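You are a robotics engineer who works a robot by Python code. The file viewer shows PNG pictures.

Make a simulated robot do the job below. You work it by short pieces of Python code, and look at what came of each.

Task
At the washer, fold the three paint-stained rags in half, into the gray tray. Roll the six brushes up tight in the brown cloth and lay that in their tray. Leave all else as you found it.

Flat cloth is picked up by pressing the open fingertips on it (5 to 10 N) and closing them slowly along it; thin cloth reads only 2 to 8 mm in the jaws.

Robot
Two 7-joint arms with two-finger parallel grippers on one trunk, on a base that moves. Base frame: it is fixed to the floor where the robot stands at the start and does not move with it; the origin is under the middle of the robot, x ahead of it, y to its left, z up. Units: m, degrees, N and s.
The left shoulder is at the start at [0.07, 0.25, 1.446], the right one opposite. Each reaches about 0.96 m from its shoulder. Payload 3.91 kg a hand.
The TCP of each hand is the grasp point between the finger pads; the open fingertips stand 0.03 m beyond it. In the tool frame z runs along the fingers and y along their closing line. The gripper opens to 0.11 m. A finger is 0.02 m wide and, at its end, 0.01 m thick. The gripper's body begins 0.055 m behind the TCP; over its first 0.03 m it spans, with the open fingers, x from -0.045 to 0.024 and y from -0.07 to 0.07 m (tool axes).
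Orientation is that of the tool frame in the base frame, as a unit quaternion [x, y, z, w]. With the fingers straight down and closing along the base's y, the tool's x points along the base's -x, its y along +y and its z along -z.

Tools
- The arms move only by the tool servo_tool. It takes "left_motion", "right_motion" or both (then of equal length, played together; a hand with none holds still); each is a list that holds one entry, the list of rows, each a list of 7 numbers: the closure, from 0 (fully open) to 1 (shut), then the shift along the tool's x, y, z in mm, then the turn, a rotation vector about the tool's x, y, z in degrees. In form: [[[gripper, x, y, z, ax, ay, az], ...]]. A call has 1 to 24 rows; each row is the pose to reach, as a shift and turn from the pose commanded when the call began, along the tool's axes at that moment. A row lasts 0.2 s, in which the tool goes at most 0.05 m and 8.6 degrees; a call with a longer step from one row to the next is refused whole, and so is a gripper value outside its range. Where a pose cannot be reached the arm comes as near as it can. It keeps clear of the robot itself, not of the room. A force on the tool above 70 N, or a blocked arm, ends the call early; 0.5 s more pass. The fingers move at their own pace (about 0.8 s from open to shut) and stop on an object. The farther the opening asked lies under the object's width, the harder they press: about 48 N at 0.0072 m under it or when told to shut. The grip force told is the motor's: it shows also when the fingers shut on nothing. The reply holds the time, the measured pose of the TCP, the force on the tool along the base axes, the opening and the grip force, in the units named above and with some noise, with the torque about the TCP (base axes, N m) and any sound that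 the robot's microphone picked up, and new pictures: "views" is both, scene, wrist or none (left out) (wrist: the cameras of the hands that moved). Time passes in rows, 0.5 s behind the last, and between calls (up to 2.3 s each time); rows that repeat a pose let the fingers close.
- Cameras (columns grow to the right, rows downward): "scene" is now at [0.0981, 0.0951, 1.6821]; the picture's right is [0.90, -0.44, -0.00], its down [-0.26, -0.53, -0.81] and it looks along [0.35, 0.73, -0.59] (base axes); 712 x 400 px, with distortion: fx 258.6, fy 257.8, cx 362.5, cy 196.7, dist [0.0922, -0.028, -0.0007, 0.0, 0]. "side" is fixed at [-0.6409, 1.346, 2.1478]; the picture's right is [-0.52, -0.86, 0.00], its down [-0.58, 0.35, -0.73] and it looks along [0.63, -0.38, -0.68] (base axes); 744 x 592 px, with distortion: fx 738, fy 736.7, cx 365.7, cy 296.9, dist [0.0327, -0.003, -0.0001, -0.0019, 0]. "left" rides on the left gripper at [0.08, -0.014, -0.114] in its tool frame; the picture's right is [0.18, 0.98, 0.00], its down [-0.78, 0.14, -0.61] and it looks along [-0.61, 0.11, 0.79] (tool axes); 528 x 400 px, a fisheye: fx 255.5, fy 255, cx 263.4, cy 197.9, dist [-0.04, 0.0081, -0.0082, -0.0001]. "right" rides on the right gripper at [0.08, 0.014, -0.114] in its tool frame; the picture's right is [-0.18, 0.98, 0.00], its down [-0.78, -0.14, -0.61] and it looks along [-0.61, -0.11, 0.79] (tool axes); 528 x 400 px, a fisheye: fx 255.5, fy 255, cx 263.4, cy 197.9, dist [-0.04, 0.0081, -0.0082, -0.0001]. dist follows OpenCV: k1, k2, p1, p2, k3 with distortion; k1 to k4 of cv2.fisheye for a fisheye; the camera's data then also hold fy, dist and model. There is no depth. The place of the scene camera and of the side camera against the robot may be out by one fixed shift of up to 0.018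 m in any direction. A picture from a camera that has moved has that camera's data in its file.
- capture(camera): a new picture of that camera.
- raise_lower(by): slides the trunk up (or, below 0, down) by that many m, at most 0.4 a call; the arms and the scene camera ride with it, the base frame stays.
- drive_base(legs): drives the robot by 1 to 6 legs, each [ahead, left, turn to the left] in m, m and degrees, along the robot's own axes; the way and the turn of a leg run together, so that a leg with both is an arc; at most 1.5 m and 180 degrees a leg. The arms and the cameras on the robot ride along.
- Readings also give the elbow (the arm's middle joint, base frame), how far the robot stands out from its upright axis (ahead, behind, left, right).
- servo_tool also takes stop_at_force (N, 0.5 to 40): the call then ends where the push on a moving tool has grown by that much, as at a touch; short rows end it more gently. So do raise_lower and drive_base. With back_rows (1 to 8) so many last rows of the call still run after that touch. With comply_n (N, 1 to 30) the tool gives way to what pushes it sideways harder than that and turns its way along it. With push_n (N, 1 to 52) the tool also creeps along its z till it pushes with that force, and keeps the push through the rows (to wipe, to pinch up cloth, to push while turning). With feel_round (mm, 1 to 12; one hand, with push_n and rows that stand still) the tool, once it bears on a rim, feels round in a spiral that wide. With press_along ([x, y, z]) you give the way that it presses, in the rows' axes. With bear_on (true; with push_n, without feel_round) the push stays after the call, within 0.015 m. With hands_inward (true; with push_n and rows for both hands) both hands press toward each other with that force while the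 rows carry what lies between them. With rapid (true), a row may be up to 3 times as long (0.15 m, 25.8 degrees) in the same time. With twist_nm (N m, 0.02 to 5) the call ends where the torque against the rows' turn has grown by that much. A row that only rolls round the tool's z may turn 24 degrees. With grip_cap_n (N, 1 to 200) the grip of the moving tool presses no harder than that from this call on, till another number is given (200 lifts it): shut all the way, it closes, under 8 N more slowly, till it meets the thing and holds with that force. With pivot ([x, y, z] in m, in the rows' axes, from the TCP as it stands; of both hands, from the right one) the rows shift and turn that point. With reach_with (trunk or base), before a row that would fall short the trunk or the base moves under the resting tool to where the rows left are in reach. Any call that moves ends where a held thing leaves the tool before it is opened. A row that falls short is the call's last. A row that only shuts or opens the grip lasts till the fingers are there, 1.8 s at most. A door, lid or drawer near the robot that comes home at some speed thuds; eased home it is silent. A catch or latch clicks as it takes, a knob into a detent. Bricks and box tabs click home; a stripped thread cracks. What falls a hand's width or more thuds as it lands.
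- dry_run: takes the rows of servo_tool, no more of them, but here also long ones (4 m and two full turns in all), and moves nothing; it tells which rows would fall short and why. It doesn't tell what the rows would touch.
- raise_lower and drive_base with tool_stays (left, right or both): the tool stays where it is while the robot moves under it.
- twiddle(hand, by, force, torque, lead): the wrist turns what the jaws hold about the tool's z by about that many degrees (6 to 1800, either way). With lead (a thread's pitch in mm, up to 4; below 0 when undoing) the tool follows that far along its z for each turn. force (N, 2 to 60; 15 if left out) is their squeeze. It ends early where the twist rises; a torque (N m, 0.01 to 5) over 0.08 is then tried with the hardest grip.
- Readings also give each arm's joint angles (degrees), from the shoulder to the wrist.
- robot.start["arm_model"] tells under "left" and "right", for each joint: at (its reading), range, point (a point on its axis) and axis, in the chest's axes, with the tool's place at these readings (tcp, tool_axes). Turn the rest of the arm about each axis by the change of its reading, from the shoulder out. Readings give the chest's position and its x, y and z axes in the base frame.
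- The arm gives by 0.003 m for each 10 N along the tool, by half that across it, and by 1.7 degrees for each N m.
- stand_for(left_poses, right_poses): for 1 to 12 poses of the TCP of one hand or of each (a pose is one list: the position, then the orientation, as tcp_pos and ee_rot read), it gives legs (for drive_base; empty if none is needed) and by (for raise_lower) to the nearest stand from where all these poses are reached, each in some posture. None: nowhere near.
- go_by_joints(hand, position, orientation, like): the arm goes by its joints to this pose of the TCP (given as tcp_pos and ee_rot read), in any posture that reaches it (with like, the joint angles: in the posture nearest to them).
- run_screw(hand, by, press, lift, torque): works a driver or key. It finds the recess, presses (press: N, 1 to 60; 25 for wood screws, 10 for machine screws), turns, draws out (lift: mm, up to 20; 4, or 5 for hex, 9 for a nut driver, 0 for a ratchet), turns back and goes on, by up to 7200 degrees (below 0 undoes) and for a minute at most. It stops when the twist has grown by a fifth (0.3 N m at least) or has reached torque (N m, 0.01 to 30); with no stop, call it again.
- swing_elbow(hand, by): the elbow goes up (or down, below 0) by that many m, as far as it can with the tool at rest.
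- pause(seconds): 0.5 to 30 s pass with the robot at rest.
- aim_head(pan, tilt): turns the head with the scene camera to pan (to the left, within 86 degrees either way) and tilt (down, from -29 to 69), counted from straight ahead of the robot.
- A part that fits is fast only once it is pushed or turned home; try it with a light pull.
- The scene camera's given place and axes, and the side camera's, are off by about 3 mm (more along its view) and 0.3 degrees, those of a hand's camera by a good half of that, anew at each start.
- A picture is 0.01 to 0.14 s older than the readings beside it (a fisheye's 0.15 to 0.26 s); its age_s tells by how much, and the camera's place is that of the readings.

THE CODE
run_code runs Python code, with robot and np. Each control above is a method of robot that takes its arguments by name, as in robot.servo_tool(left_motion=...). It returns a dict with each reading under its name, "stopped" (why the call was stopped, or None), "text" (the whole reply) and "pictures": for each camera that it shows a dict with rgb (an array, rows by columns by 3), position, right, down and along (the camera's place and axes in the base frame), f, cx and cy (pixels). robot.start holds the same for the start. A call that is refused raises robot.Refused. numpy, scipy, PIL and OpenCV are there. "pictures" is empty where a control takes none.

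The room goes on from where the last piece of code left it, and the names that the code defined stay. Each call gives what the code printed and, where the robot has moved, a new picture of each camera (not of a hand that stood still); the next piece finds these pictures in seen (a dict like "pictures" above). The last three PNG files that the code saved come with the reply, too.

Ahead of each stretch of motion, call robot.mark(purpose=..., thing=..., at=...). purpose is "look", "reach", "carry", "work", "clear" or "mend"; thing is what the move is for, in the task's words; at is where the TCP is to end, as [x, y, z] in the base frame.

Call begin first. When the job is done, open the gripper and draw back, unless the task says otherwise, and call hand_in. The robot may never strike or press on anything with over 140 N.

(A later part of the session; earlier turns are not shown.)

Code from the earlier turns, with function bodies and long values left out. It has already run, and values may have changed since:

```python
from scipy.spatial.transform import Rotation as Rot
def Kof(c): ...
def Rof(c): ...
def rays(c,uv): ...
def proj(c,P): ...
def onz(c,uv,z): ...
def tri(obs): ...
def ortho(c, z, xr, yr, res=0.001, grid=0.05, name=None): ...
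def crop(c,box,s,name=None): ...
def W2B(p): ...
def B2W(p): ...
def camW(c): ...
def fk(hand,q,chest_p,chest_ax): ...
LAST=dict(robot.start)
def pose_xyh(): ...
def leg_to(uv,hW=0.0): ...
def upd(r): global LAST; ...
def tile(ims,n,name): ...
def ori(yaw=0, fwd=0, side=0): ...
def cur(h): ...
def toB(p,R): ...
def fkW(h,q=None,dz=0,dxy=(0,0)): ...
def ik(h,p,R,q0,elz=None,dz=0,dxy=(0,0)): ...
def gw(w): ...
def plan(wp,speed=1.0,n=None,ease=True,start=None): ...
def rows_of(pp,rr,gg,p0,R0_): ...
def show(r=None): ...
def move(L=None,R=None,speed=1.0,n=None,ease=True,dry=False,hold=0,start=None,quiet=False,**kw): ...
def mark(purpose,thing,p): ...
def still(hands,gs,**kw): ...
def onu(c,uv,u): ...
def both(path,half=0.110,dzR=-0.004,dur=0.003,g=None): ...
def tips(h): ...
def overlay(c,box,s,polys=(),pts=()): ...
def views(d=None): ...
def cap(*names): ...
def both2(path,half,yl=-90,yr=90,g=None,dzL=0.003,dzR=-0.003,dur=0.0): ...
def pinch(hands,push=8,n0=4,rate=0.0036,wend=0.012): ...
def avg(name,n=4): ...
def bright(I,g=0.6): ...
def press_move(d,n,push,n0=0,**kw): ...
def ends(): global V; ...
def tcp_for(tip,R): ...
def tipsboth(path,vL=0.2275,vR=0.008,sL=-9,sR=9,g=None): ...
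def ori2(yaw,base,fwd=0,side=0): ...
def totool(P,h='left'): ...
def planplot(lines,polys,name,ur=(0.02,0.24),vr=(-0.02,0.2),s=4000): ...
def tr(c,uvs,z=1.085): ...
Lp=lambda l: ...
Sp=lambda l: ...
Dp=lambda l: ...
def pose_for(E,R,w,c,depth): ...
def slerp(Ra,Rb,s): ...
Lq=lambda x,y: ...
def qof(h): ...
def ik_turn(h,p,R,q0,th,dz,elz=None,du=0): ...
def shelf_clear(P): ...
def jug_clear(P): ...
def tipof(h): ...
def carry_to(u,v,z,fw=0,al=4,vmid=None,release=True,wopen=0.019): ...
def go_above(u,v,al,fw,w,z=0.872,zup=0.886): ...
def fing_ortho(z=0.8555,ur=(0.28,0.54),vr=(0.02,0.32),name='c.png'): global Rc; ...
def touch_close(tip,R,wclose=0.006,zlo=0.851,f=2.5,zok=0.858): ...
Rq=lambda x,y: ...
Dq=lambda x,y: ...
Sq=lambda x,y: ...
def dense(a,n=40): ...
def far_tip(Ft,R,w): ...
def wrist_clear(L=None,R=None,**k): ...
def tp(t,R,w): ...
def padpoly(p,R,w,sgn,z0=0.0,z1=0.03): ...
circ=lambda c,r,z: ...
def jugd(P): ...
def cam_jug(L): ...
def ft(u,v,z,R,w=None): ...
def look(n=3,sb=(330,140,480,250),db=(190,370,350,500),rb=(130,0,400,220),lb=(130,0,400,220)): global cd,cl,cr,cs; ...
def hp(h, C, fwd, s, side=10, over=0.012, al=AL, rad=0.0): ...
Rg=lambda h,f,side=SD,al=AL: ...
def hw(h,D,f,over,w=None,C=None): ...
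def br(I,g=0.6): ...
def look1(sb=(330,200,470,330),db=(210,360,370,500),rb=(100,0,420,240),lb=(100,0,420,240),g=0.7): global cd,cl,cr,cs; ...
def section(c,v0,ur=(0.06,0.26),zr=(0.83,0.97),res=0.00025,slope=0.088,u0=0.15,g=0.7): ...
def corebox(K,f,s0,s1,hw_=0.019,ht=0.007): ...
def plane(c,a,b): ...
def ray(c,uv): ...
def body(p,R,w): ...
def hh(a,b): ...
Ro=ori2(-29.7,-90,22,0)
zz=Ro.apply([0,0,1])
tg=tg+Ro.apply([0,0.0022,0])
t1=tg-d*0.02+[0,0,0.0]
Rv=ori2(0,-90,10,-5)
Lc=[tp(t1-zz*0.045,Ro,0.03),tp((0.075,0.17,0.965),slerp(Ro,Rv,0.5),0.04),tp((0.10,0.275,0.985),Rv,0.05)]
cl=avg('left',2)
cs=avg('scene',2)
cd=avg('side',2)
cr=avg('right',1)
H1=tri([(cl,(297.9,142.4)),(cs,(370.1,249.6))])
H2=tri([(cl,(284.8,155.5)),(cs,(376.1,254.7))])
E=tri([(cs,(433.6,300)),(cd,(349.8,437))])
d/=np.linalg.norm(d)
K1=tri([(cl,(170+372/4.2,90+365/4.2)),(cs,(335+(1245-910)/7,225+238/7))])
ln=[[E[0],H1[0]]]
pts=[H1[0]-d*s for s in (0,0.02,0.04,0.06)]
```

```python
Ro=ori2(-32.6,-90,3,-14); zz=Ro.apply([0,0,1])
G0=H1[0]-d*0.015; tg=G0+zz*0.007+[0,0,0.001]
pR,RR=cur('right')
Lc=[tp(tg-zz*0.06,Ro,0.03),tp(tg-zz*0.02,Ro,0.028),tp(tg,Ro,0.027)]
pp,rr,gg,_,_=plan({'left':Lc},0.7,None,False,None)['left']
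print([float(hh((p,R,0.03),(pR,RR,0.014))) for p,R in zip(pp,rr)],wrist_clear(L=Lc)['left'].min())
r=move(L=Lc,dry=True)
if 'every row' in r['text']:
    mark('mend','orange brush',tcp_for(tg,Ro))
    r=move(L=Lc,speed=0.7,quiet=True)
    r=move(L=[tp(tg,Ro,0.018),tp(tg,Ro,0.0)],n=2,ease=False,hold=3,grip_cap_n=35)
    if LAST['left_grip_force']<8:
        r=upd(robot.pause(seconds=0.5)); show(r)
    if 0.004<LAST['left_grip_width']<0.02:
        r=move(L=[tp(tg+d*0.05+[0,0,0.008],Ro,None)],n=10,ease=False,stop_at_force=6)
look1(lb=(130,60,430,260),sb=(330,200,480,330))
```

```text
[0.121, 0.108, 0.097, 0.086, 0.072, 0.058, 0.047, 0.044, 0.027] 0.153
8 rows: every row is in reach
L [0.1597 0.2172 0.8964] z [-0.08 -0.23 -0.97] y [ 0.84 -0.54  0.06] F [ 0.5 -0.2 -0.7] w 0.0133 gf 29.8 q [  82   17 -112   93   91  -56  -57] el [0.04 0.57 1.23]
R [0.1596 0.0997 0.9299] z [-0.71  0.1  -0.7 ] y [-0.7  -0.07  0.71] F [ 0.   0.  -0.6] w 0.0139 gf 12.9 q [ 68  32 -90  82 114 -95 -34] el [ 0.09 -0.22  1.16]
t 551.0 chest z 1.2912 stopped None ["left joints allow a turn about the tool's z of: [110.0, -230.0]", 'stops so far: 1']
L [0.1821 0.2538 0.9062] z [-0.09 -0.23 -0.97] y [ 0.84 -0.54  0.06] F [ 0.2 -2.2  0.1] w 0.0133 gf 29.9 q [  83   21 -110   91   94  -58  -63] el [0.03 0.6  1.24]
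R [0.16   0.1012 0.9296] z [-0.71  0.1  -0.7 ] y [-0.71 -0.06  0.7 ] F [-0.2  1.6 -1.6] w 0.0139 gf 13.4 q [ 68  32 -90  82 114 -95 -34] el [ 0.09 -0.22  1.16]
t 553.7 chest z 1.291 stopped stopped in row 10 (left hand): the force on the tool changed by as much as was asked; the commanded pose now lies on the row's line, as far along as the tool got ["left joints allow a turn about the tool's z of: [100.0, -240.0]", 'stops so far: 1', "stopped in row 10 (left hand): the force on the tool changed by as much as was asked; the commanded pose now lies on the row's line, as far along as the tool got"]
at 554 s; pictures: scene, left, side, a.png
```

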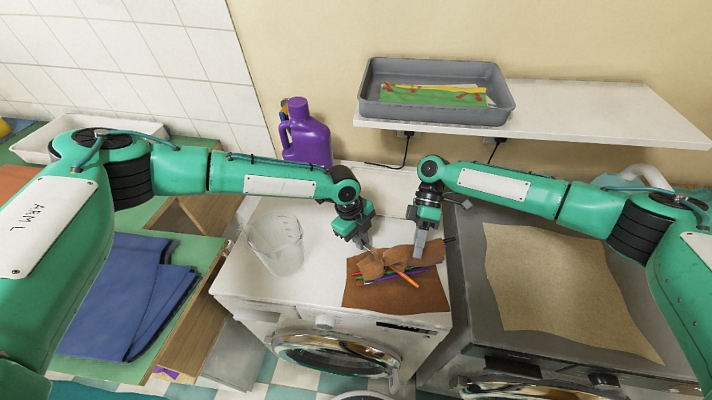

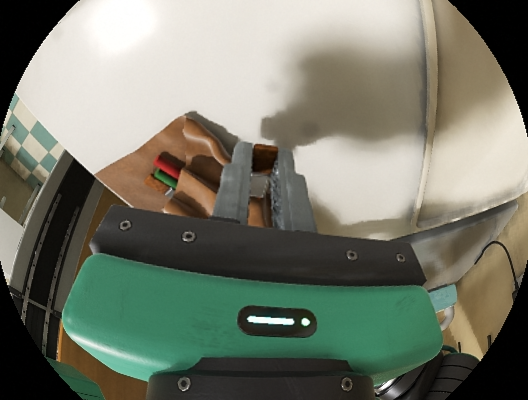

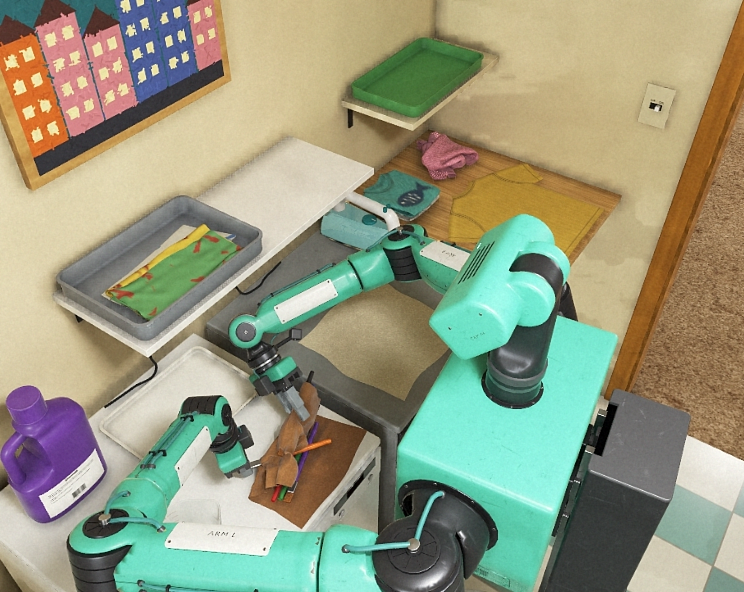

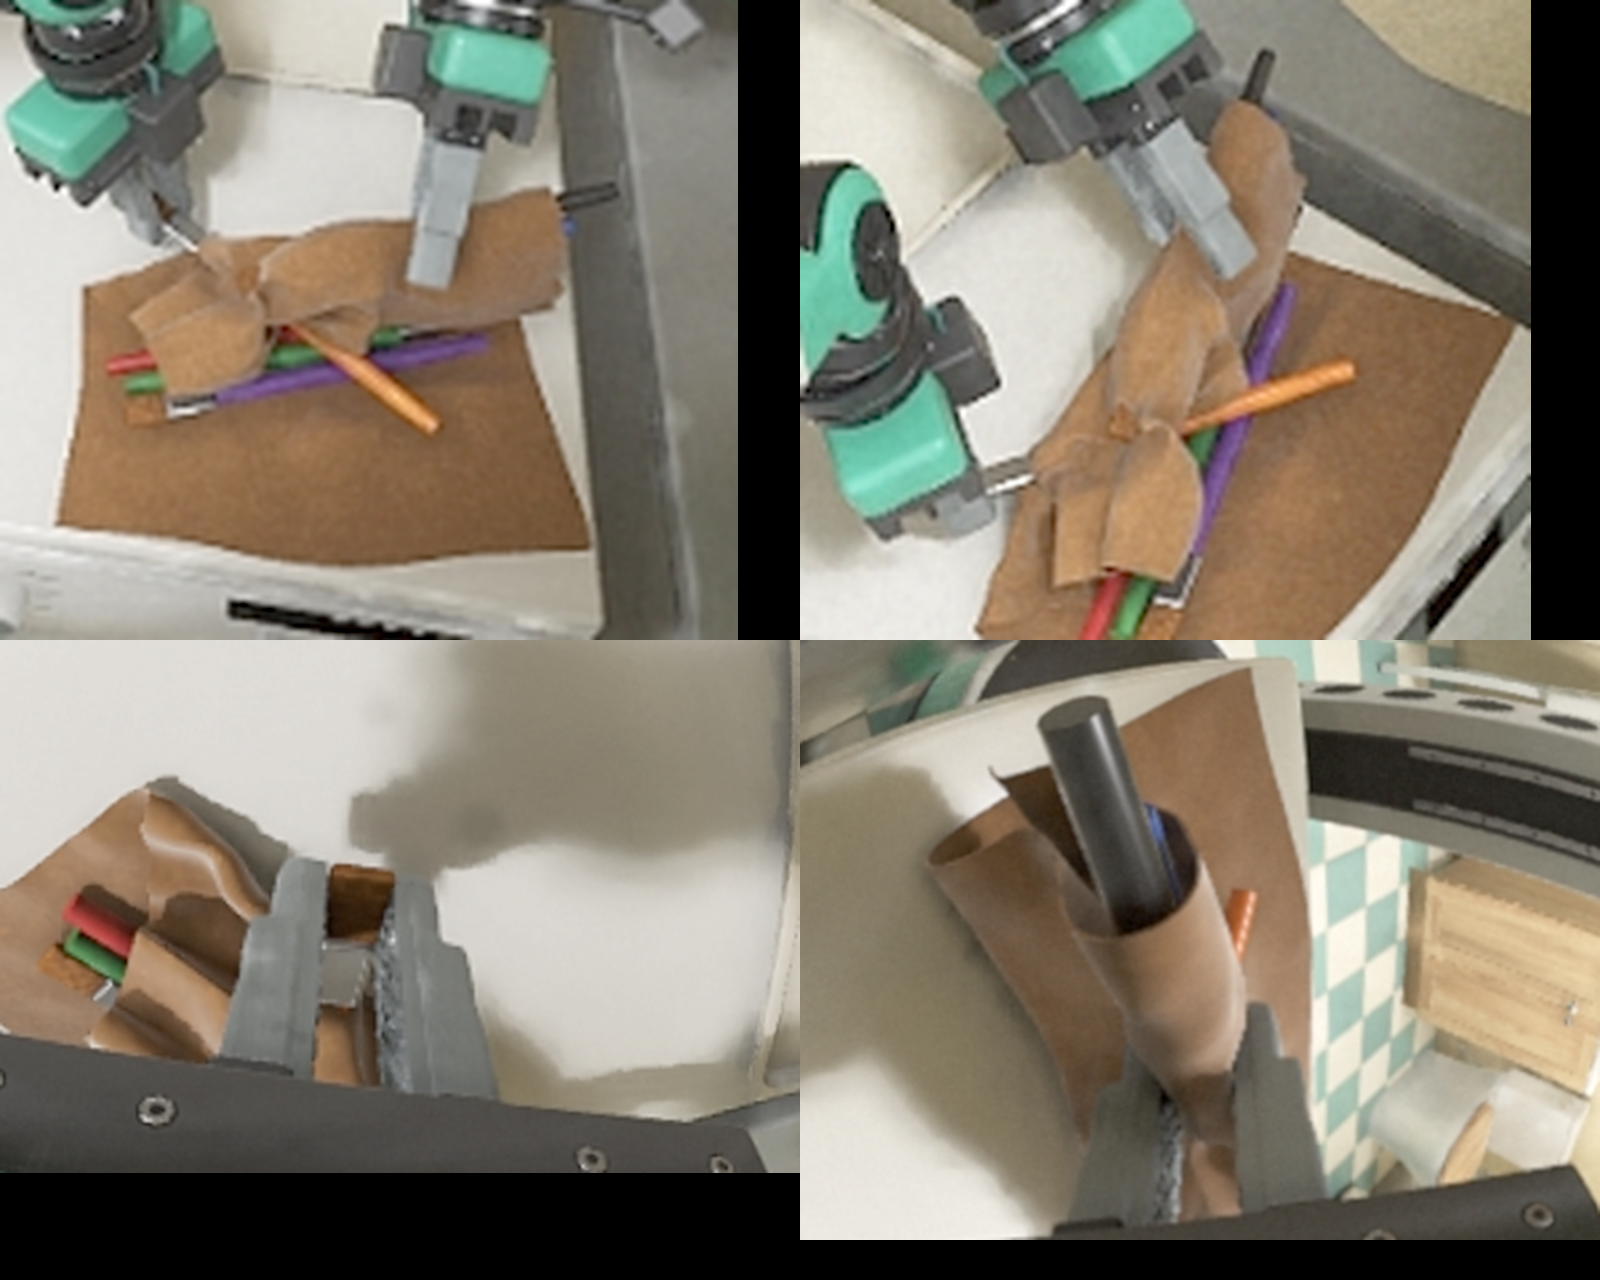

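```python
t0=tipof('left')
mark('mend','orange brush',tcp_for(t0+d*0.04,Ro))
r=move(L=[tp(t0+d*0.04+[0,0,0.006],Ro,None)],n=14,ease=False,stop_at_force=13)
print(tipof('left')-t0)
look1(lb=(130,60,430,260),sb=(330,200,480,330))
```

```text
L [0.2035 0.2859 0.9143] z [-0.09 -0.24 -0.97] y [ 0.84 -0.54  0.05] F [-0.8 -4.2  0.2] w 0.0133 gf 30.2 q [  83   24 -108   89   96  -60  -69] el [0.02 0.62 1.24]
R [0.1607 0.1031 0.93  ] z [-0.7   0.11 -0.7 ] y [-0.71 -0.06  0.7 ] F [ 1.1  3.7 -1.7] w 0.0139 gf 13.5 q [ 68  32 -90  82 114 -95 -34] el [ 0.09 -0.22  1.16]
t 557.0 chest z 1.291 stopped None ["left joints allow a turn about the tool's z of: [100.0, -260.0]", 'stops so far: 1']
[0.0212 0.0321 0.0081]
at 557 s; pictures: scene, left, side, a.png
```

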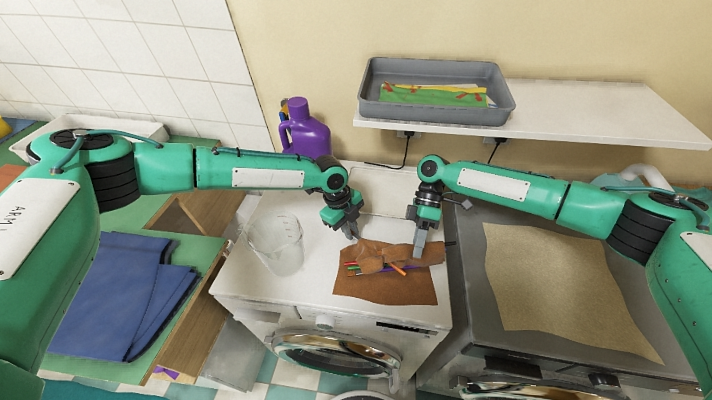

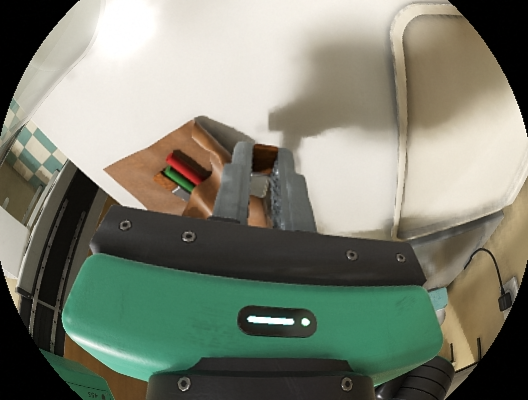

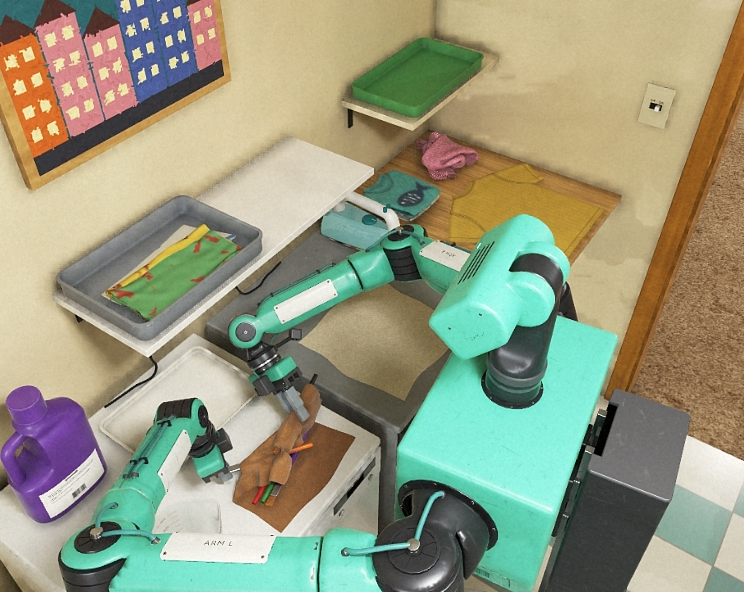

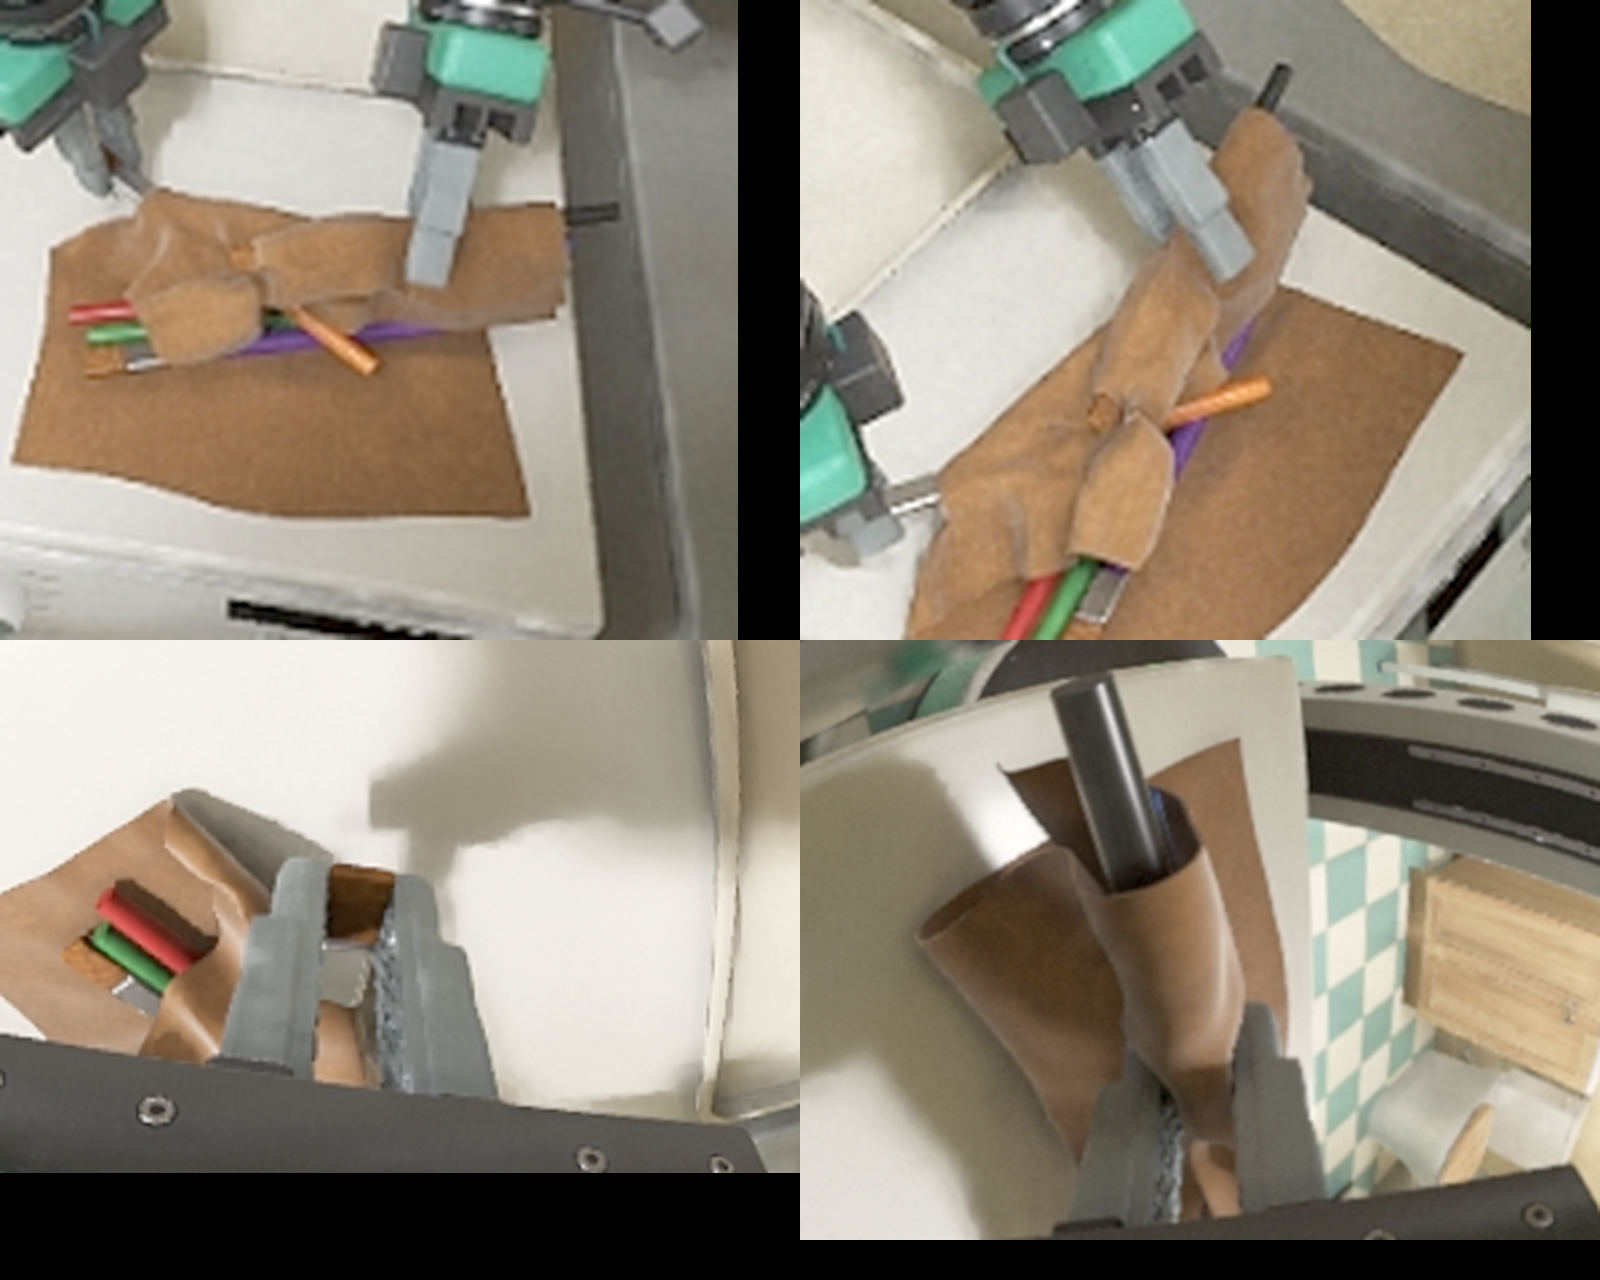

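```python
t0=tipof('left'); t0R=tipof('right'); RR=cur('right')[1]
Lc=[tp(t0+np.array([0.022,0.018,0.002]),Ro,None)]; Rc=[tp(t0R+np.array([-0.002,-0.022,-0.002]),RR,None)]
print(jugd(body(Lc[0][0],Ro,0.013)))
mark('mend','orange brush',Lc[0][0])
r=move(L=Lc,R=Rc,n=16,ease=False,stop_at_force=14)
print(tipof('left')-t0)
look1(lb=(130,60,430,260),sb=(320,200,480,330))
```

```text
0.03037205534785486
L [0.225  0.301  0.9177] z [-0.09 -0.24 -0.97] y [ 0.84 -0.54  0.05] F [ -4.  -12.1   1.6] w 0.0133 gf 29.8 q [  83   24 -108   85   99  -61  -74] el [0.02 0.62 1.24]
R [0.159  0.0822 0.9287] z [-0.7   0.11 -0.7 ] y [-0.71 -0.06  0.7 ] F [ 4.  11.8 -2.9] w 0.0139 gf 13.6 q [ 67  34 -89  83 114 -95 -36] el [ 0.09 -0.24  1.16]
t 561.2 chest z 1.2918 stopped None ["left joints allow a turn about the tool's z of: [90.0, -260.0]", "right joints allow a turn about the tool's z of: [230.0, -140.0]", 'stops so far: 1']
[0.0214 0.015  0.0034]
at 562 s; pictures: scene, right, left, side, a.png
```

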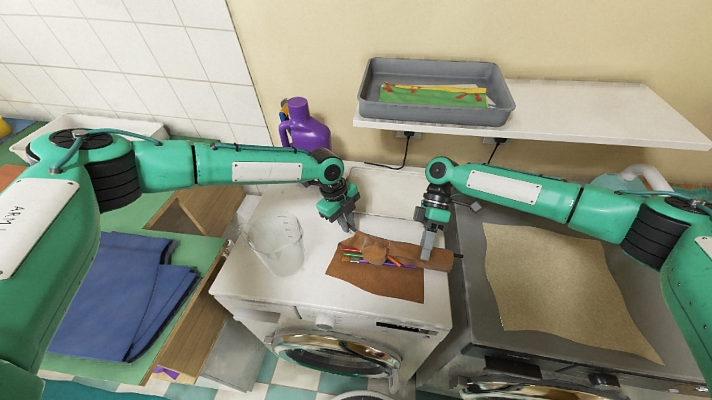

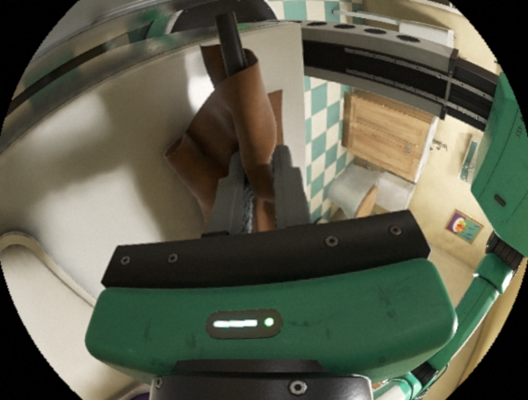

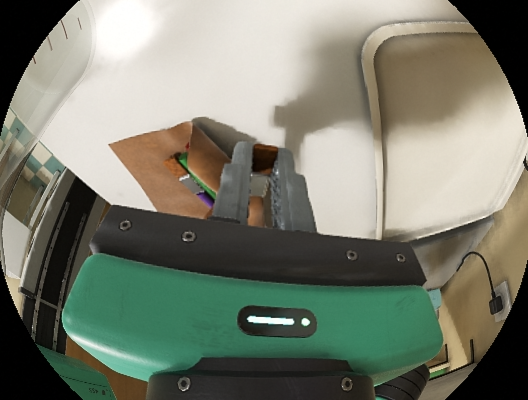

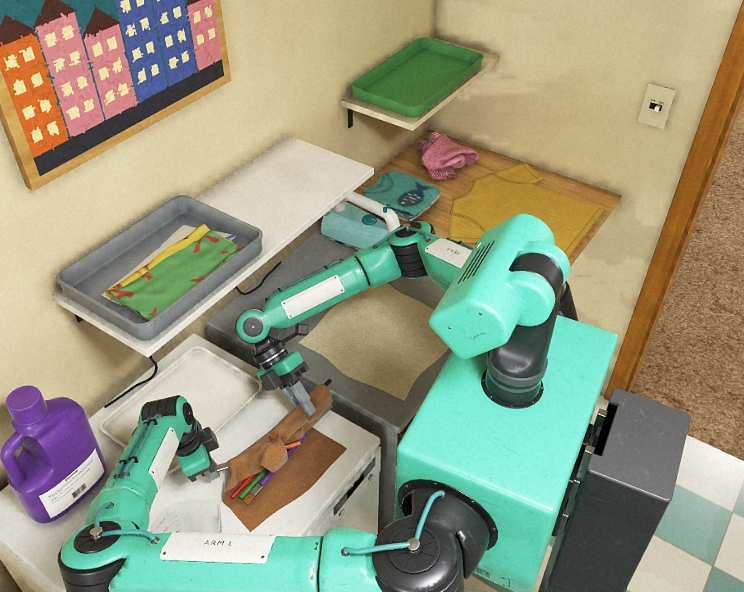

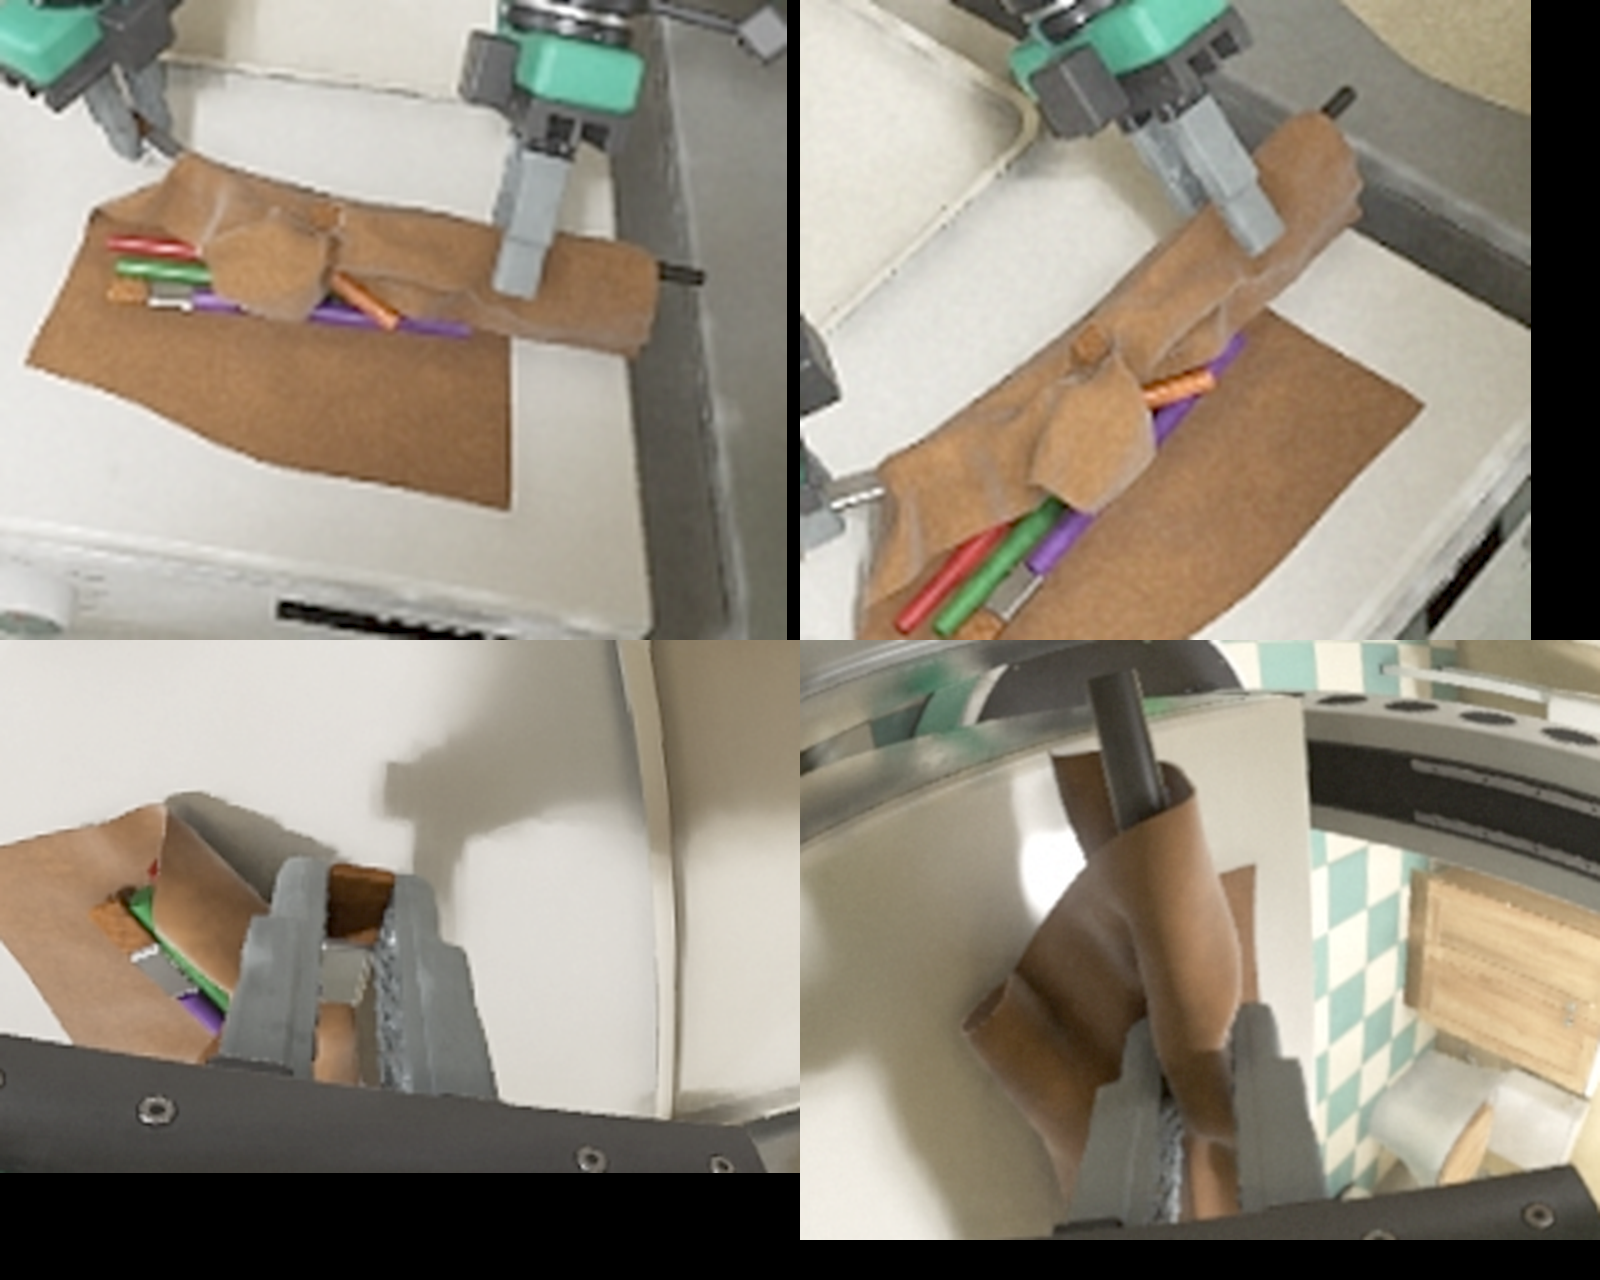

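```python
p0,R0l=cur('left'); neck=tipof('left')-d*0.036-R0l.apply([0,0,0.007])
def about(p,R,c,ang):
    Q=Rot.from_euler('z',ang,degrees=True); return (c+Q.apply(p-c),Q*R,None)
Lc=[about(p0,R0l,neck,a) for a in (-15,-30,-45)]
print(neck,wrist_clear(L=Lc)['left'].min(),[round(jugd(body(w[0],w[1],0.013)),3) for w in Lc])
r=move(L=Lc,dry=True)
if 'every row' in r['text']:
    mark('mend','orange brush',Lc[-1][0])
    r=move(L=Lc,n=12,ease=False,grip_cap_n=48)
    print(LAST['left_wrist_torque'])
look1(lb=(130,60,430,260),sb=(320,200,480,330))
```

```text
[0.2035 0.2652 0.8932] 0.067 [np.float64(0.045), np.float64(0.057), np.float64(0.075)]
8 rows: every row is in reach
L [0.2453 0.2781 0.9171] z [-0.23 -0.09 -0.97] y [ 0.22 -0.97  0.03] F [-0.9 -3.4 -0.2] w 0.0133 gf 30.2 q [  82   14 -107   72  102  -75 -120] el [0.05 0.55 1.23]
R [0.1583 0.0793 0.9284] z [-0.71  0.11 -0.7 ] y [-0.7  -0.06  0.71] F [ 0.7  3.  -1.1] w 0.0139 gf 13.0 q [ 68  34 -90  84 114 -95 -35] el [ 0.09 -0.24  1.16]
t 564.3 chest z 1.2904 stopped None ["left joints allow a turn about the tool's z of: [50.0, -310.0]", 'stops so far: 1']
[0.01, 0.05, 0.07]
at 565 s; pictures: scene, right, left, side, a.png
```

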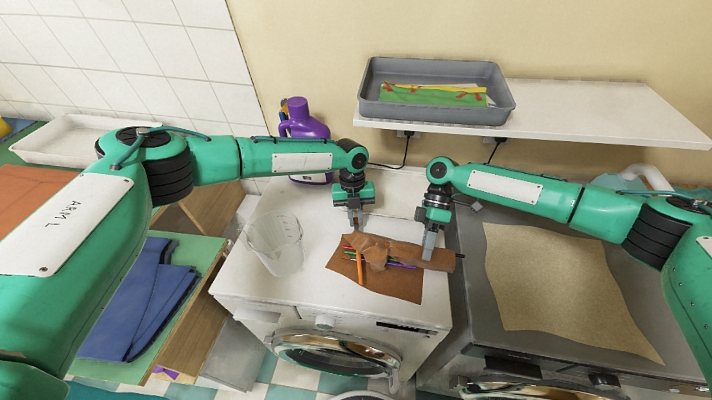

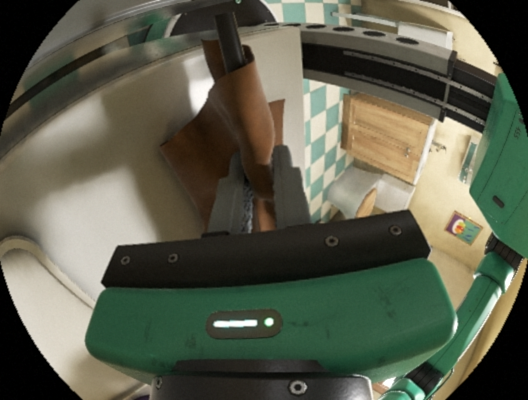

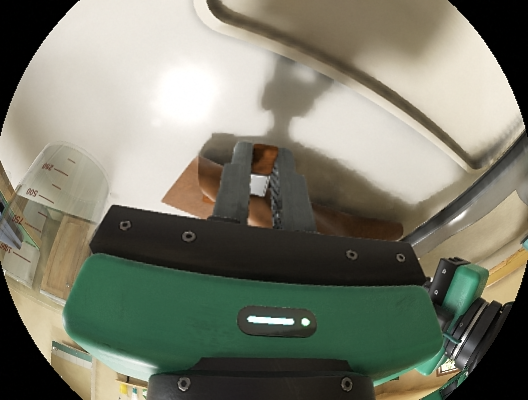

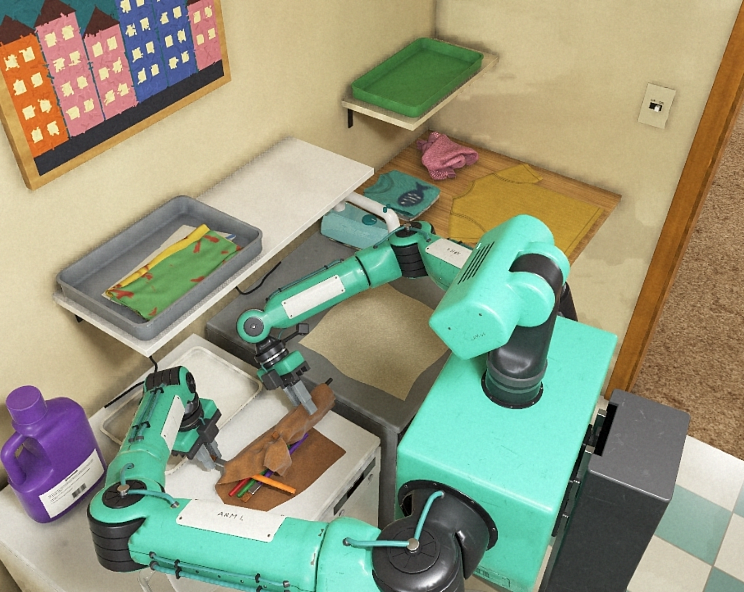

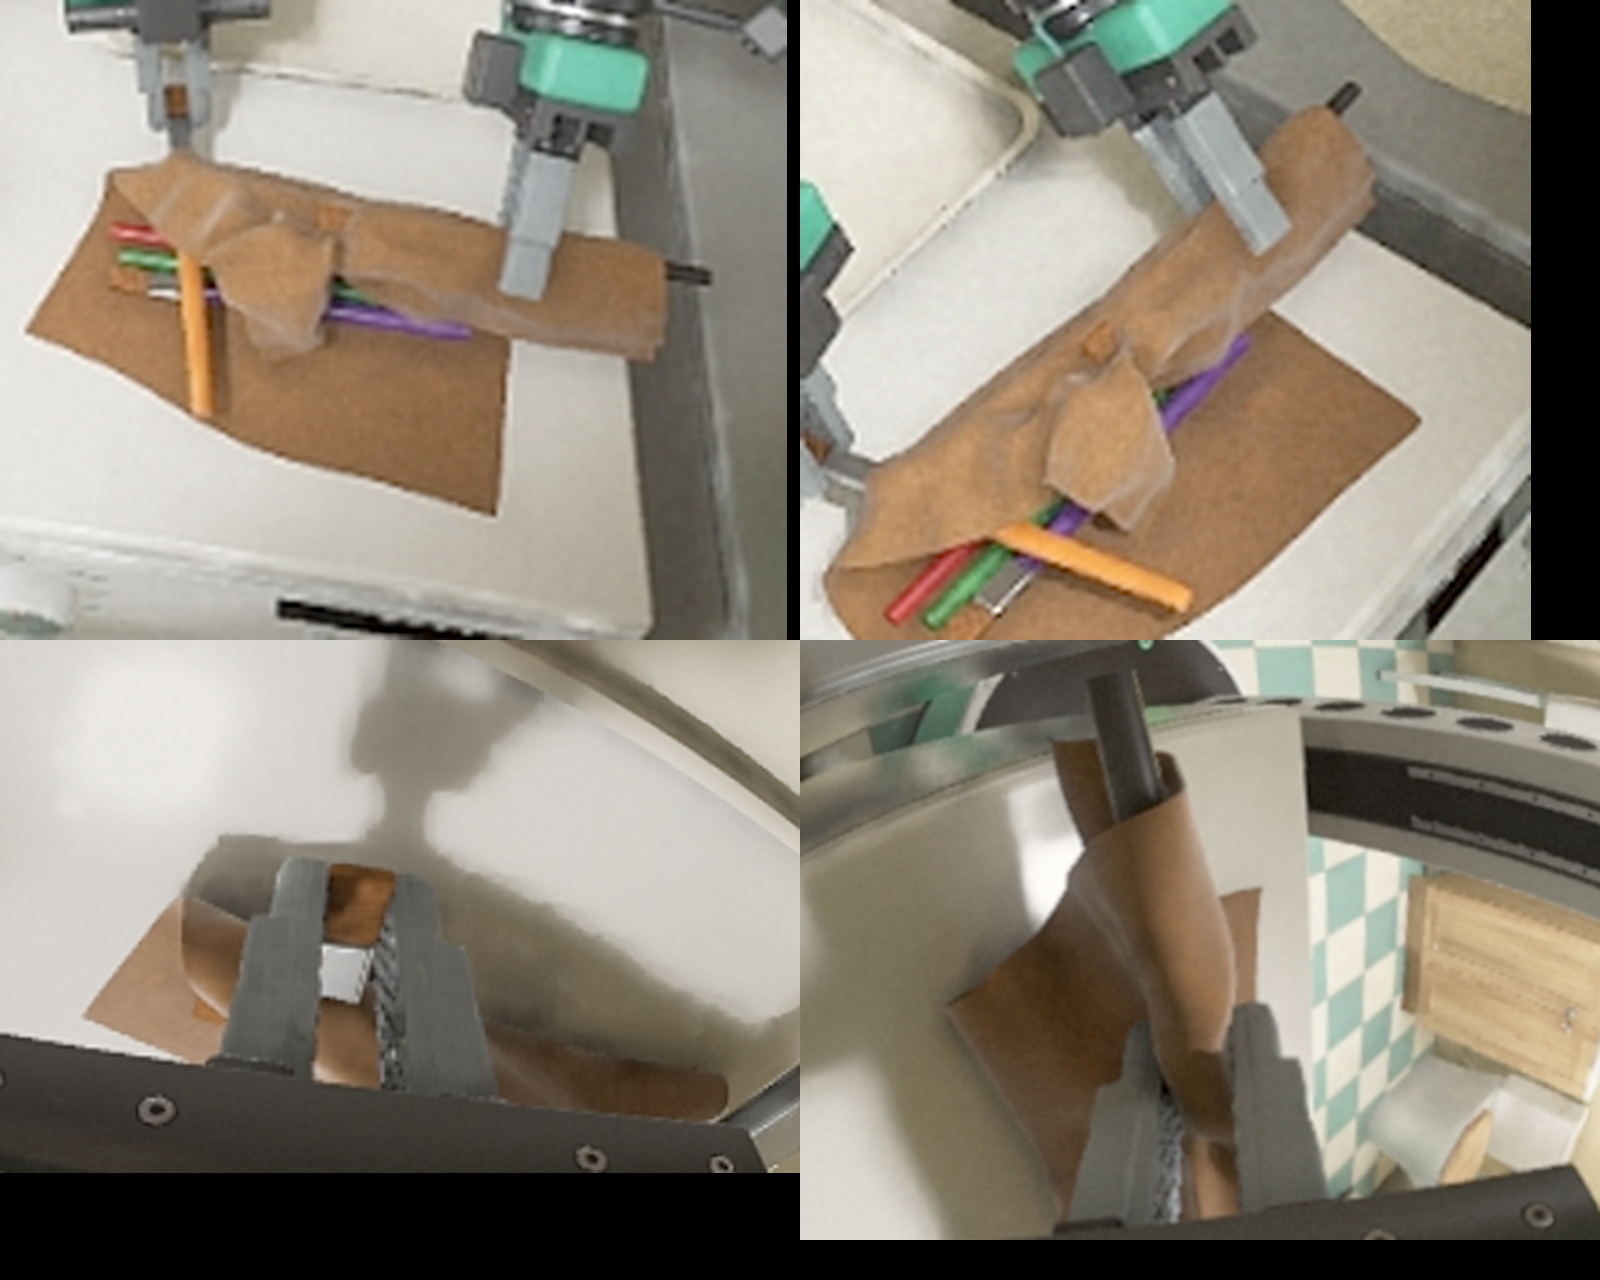

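```python
p0,R0l=cur('left')
Lc=[(p0+np.array([0.008,0.035,0.0]),R0l,None)]
print(jugd(body(Lc[0][0],R0l,0.013)),wrist_clear(L=Lc)['left'].min())
mark('mend','orange brush',Lc[0][0])
r=move(L=Lc,n=14,ease=False,stop_at_force=12)
print(cur('left')[0]-p0)
look1(lb=(130,60,430,260),sb=(310,200,480,330),db=(190,380,350,520))
```

```text
0.06726201279936433 0.067
L [0.2519 0.3105 0.9167] z [-0.23 -0.1  -0.97] y [ 0.23 -0.97  0.04] F [ -3.9 -12.9   1. ] w 0.0133 gf 30.0 q [  82   17 -107   71  103  -75 -124] el [0.04 0.57 1.23]
R [0.1587 0.0818 0.9288] z [-0.7   0.11 -0.7 ] y [-0.71 -0.06  0.7 ] F [ 3.6 11.9 -2.2] w 0.0139 gf 13.1 q [ 68  34 -89  83 114 -95 -36] el [ 0.09 -0.24  1.16]
t 568.3 chest z 1.291 stopped None ["left joints allow a turn about the tool's z of: [40.0, -310.0]", 'stops so far: 1']
[ 0.0066  0.0324 -0.0004]
at 569 s; pictures: scene, right, left, side, a.png
```

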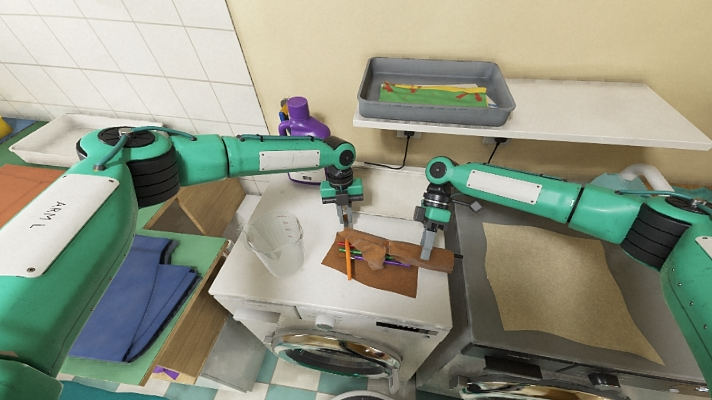

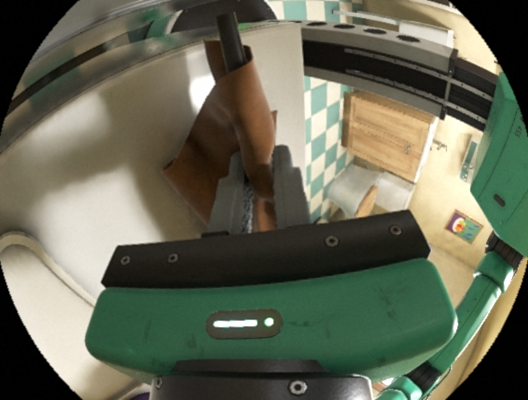

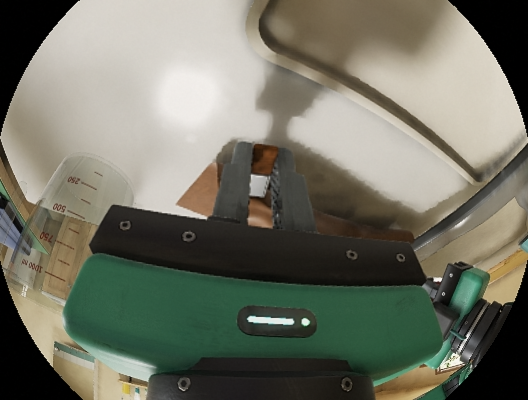

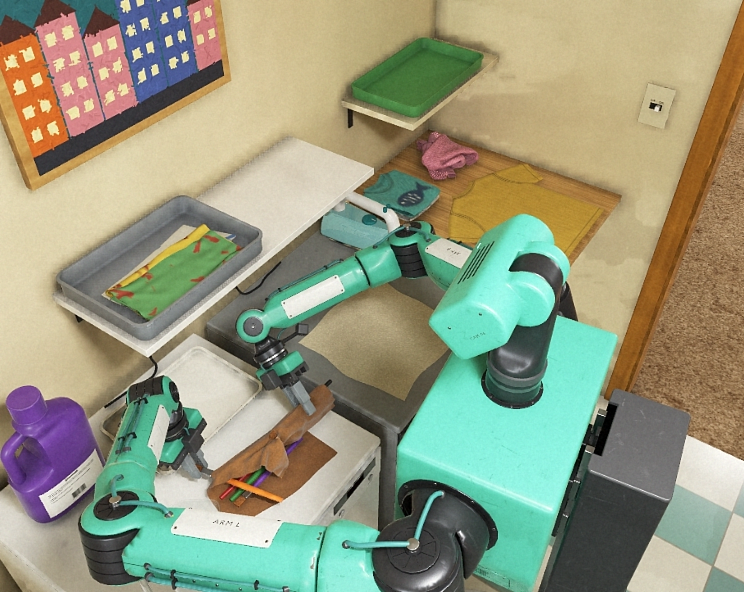

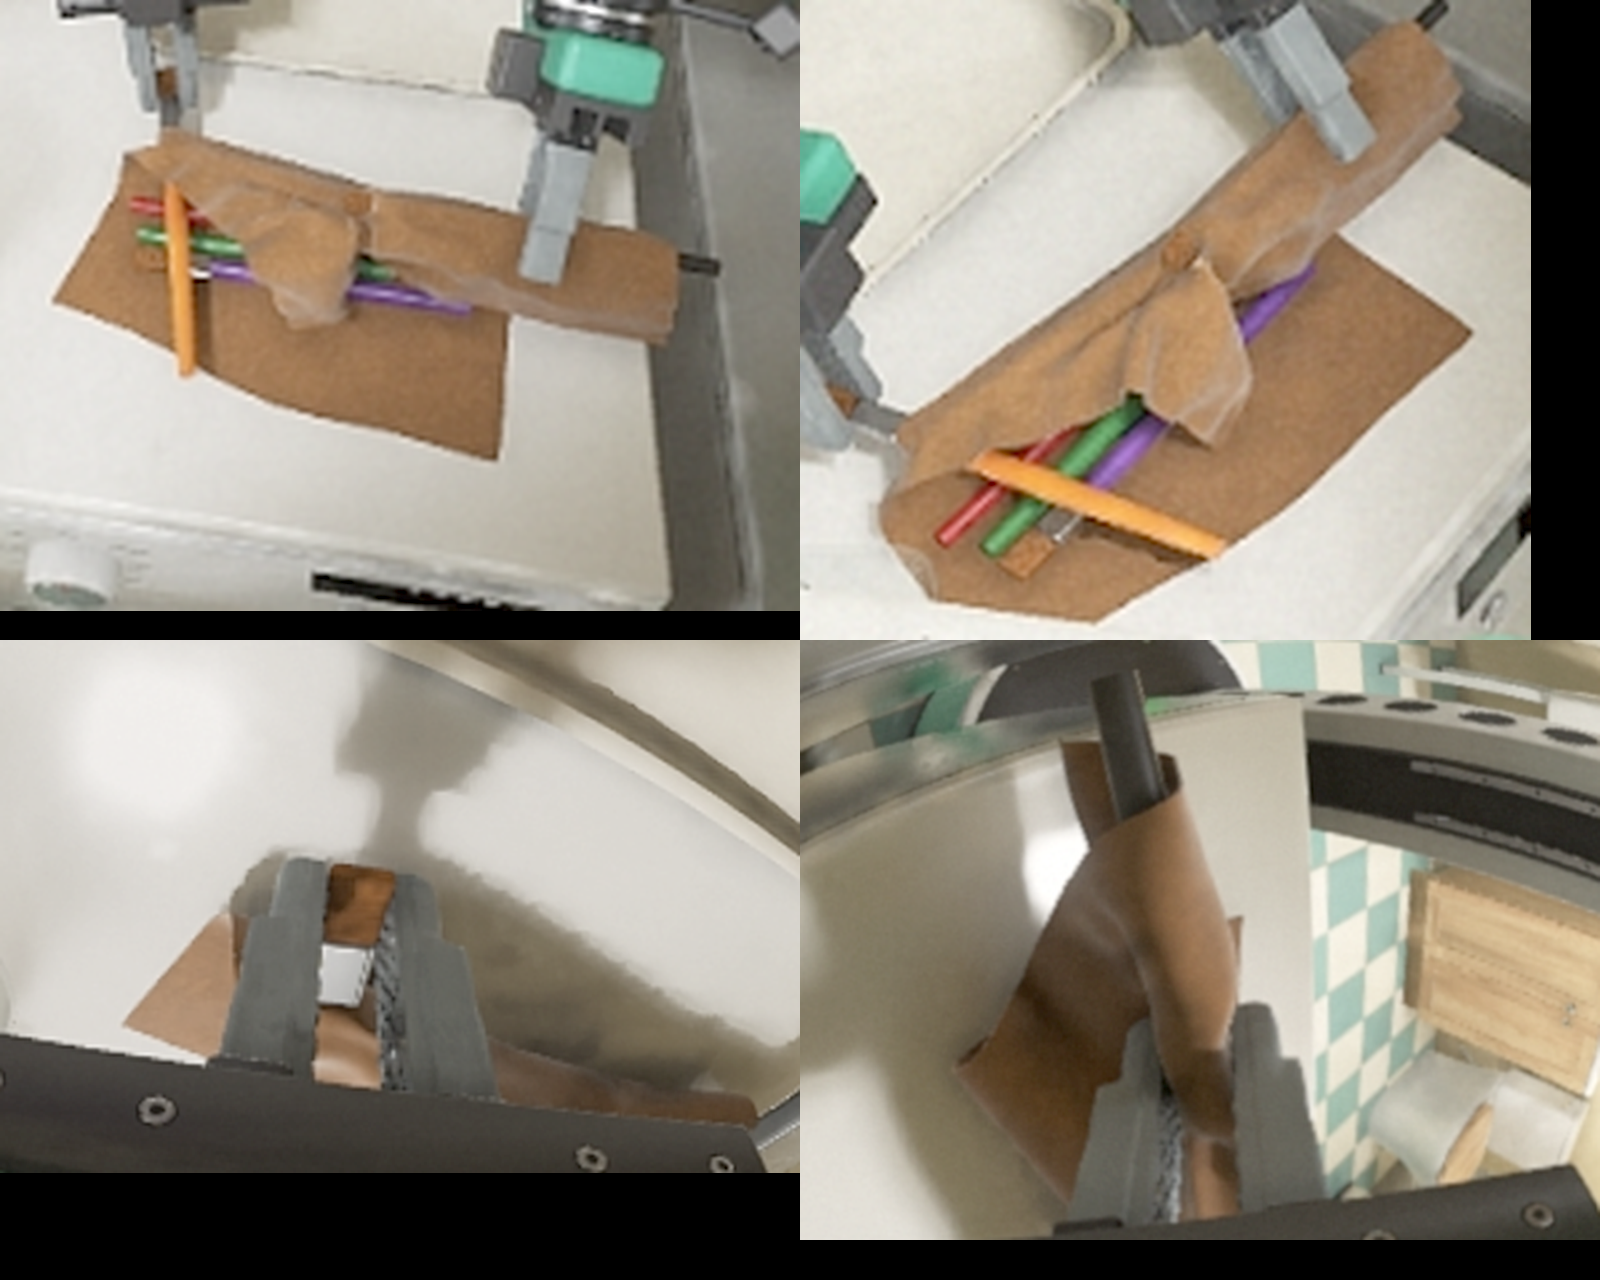

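```python
p0,R0l=cur('left'); dd=R0l.apply([1,0,0]); dd[2]=0; dd/=np.linalg.norm(dd)
neck=tipof('left')-dd*0.036-R0l.apply([0,0,0.007]); print(neck,dd)
def about2(p,R,c,ang,roll,sh=(0,0,0)):
    Q=Rot.from_euler('z',ang,degrees=True)*Rot.from_rotvec(dd*np.radians(roll)); return (c+Q.apply(p-c)+np.array(sh),Q*R,None)
Lc=[about2(p0,R0l,neck,-10,-7),about2(p0,R0l,neck,-22,-15)]
print(wrist_clear(L=Lc)['left'].min(),[round(jugd(body(w[0],w[1],0.013)),3) for w in Lc])
r=move(L=Lc,dry=True)
if 'every row' in r['text']:
    mark('mend','orange brush',Lc[-1][0])
    r=move(L=Lc,n=8,ease=False,hold=2)
look1(lb=(130,60,430,260),sb=(310,200,480,330),db=(190,380,350,520))
```

```text
[0.2115 0.3005 0.8944] [0.9763 0.2162 0.    ]
0.074 [np.float64(0.075), np.float64(0.086)]
5 rows: every row is in reach
L [0.2538 0.3006 0.9157] z [-0.29 -0.25 -0.92] y [-0.15 -0.94  0.3 ] F [ -3.5 -12.    1. ] w 0.0133 gf 30.2 q [  78   18 -100   68  107  -76 -153] el [0.04 0.58 1.2 ]
R [0.1587 0.0817 0.9286] z [-0.71  0.11 -0.7 ] y [-0.71 -0.06  0.7 ] F [ 3.5 11.3 -2.2] w 0.0139 gf 13.4 q [ 68  34 -89  83 114 -95 -35] el [ 0.09 -0.24  1.16]
t 571.1 chest z 1.2909 stopped None ["left joints allow a turn about the tool's z of: [10.0, -340.0]", 'stops so far: 1']
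at 571 s; pictures: scene, left, side, a.png
```

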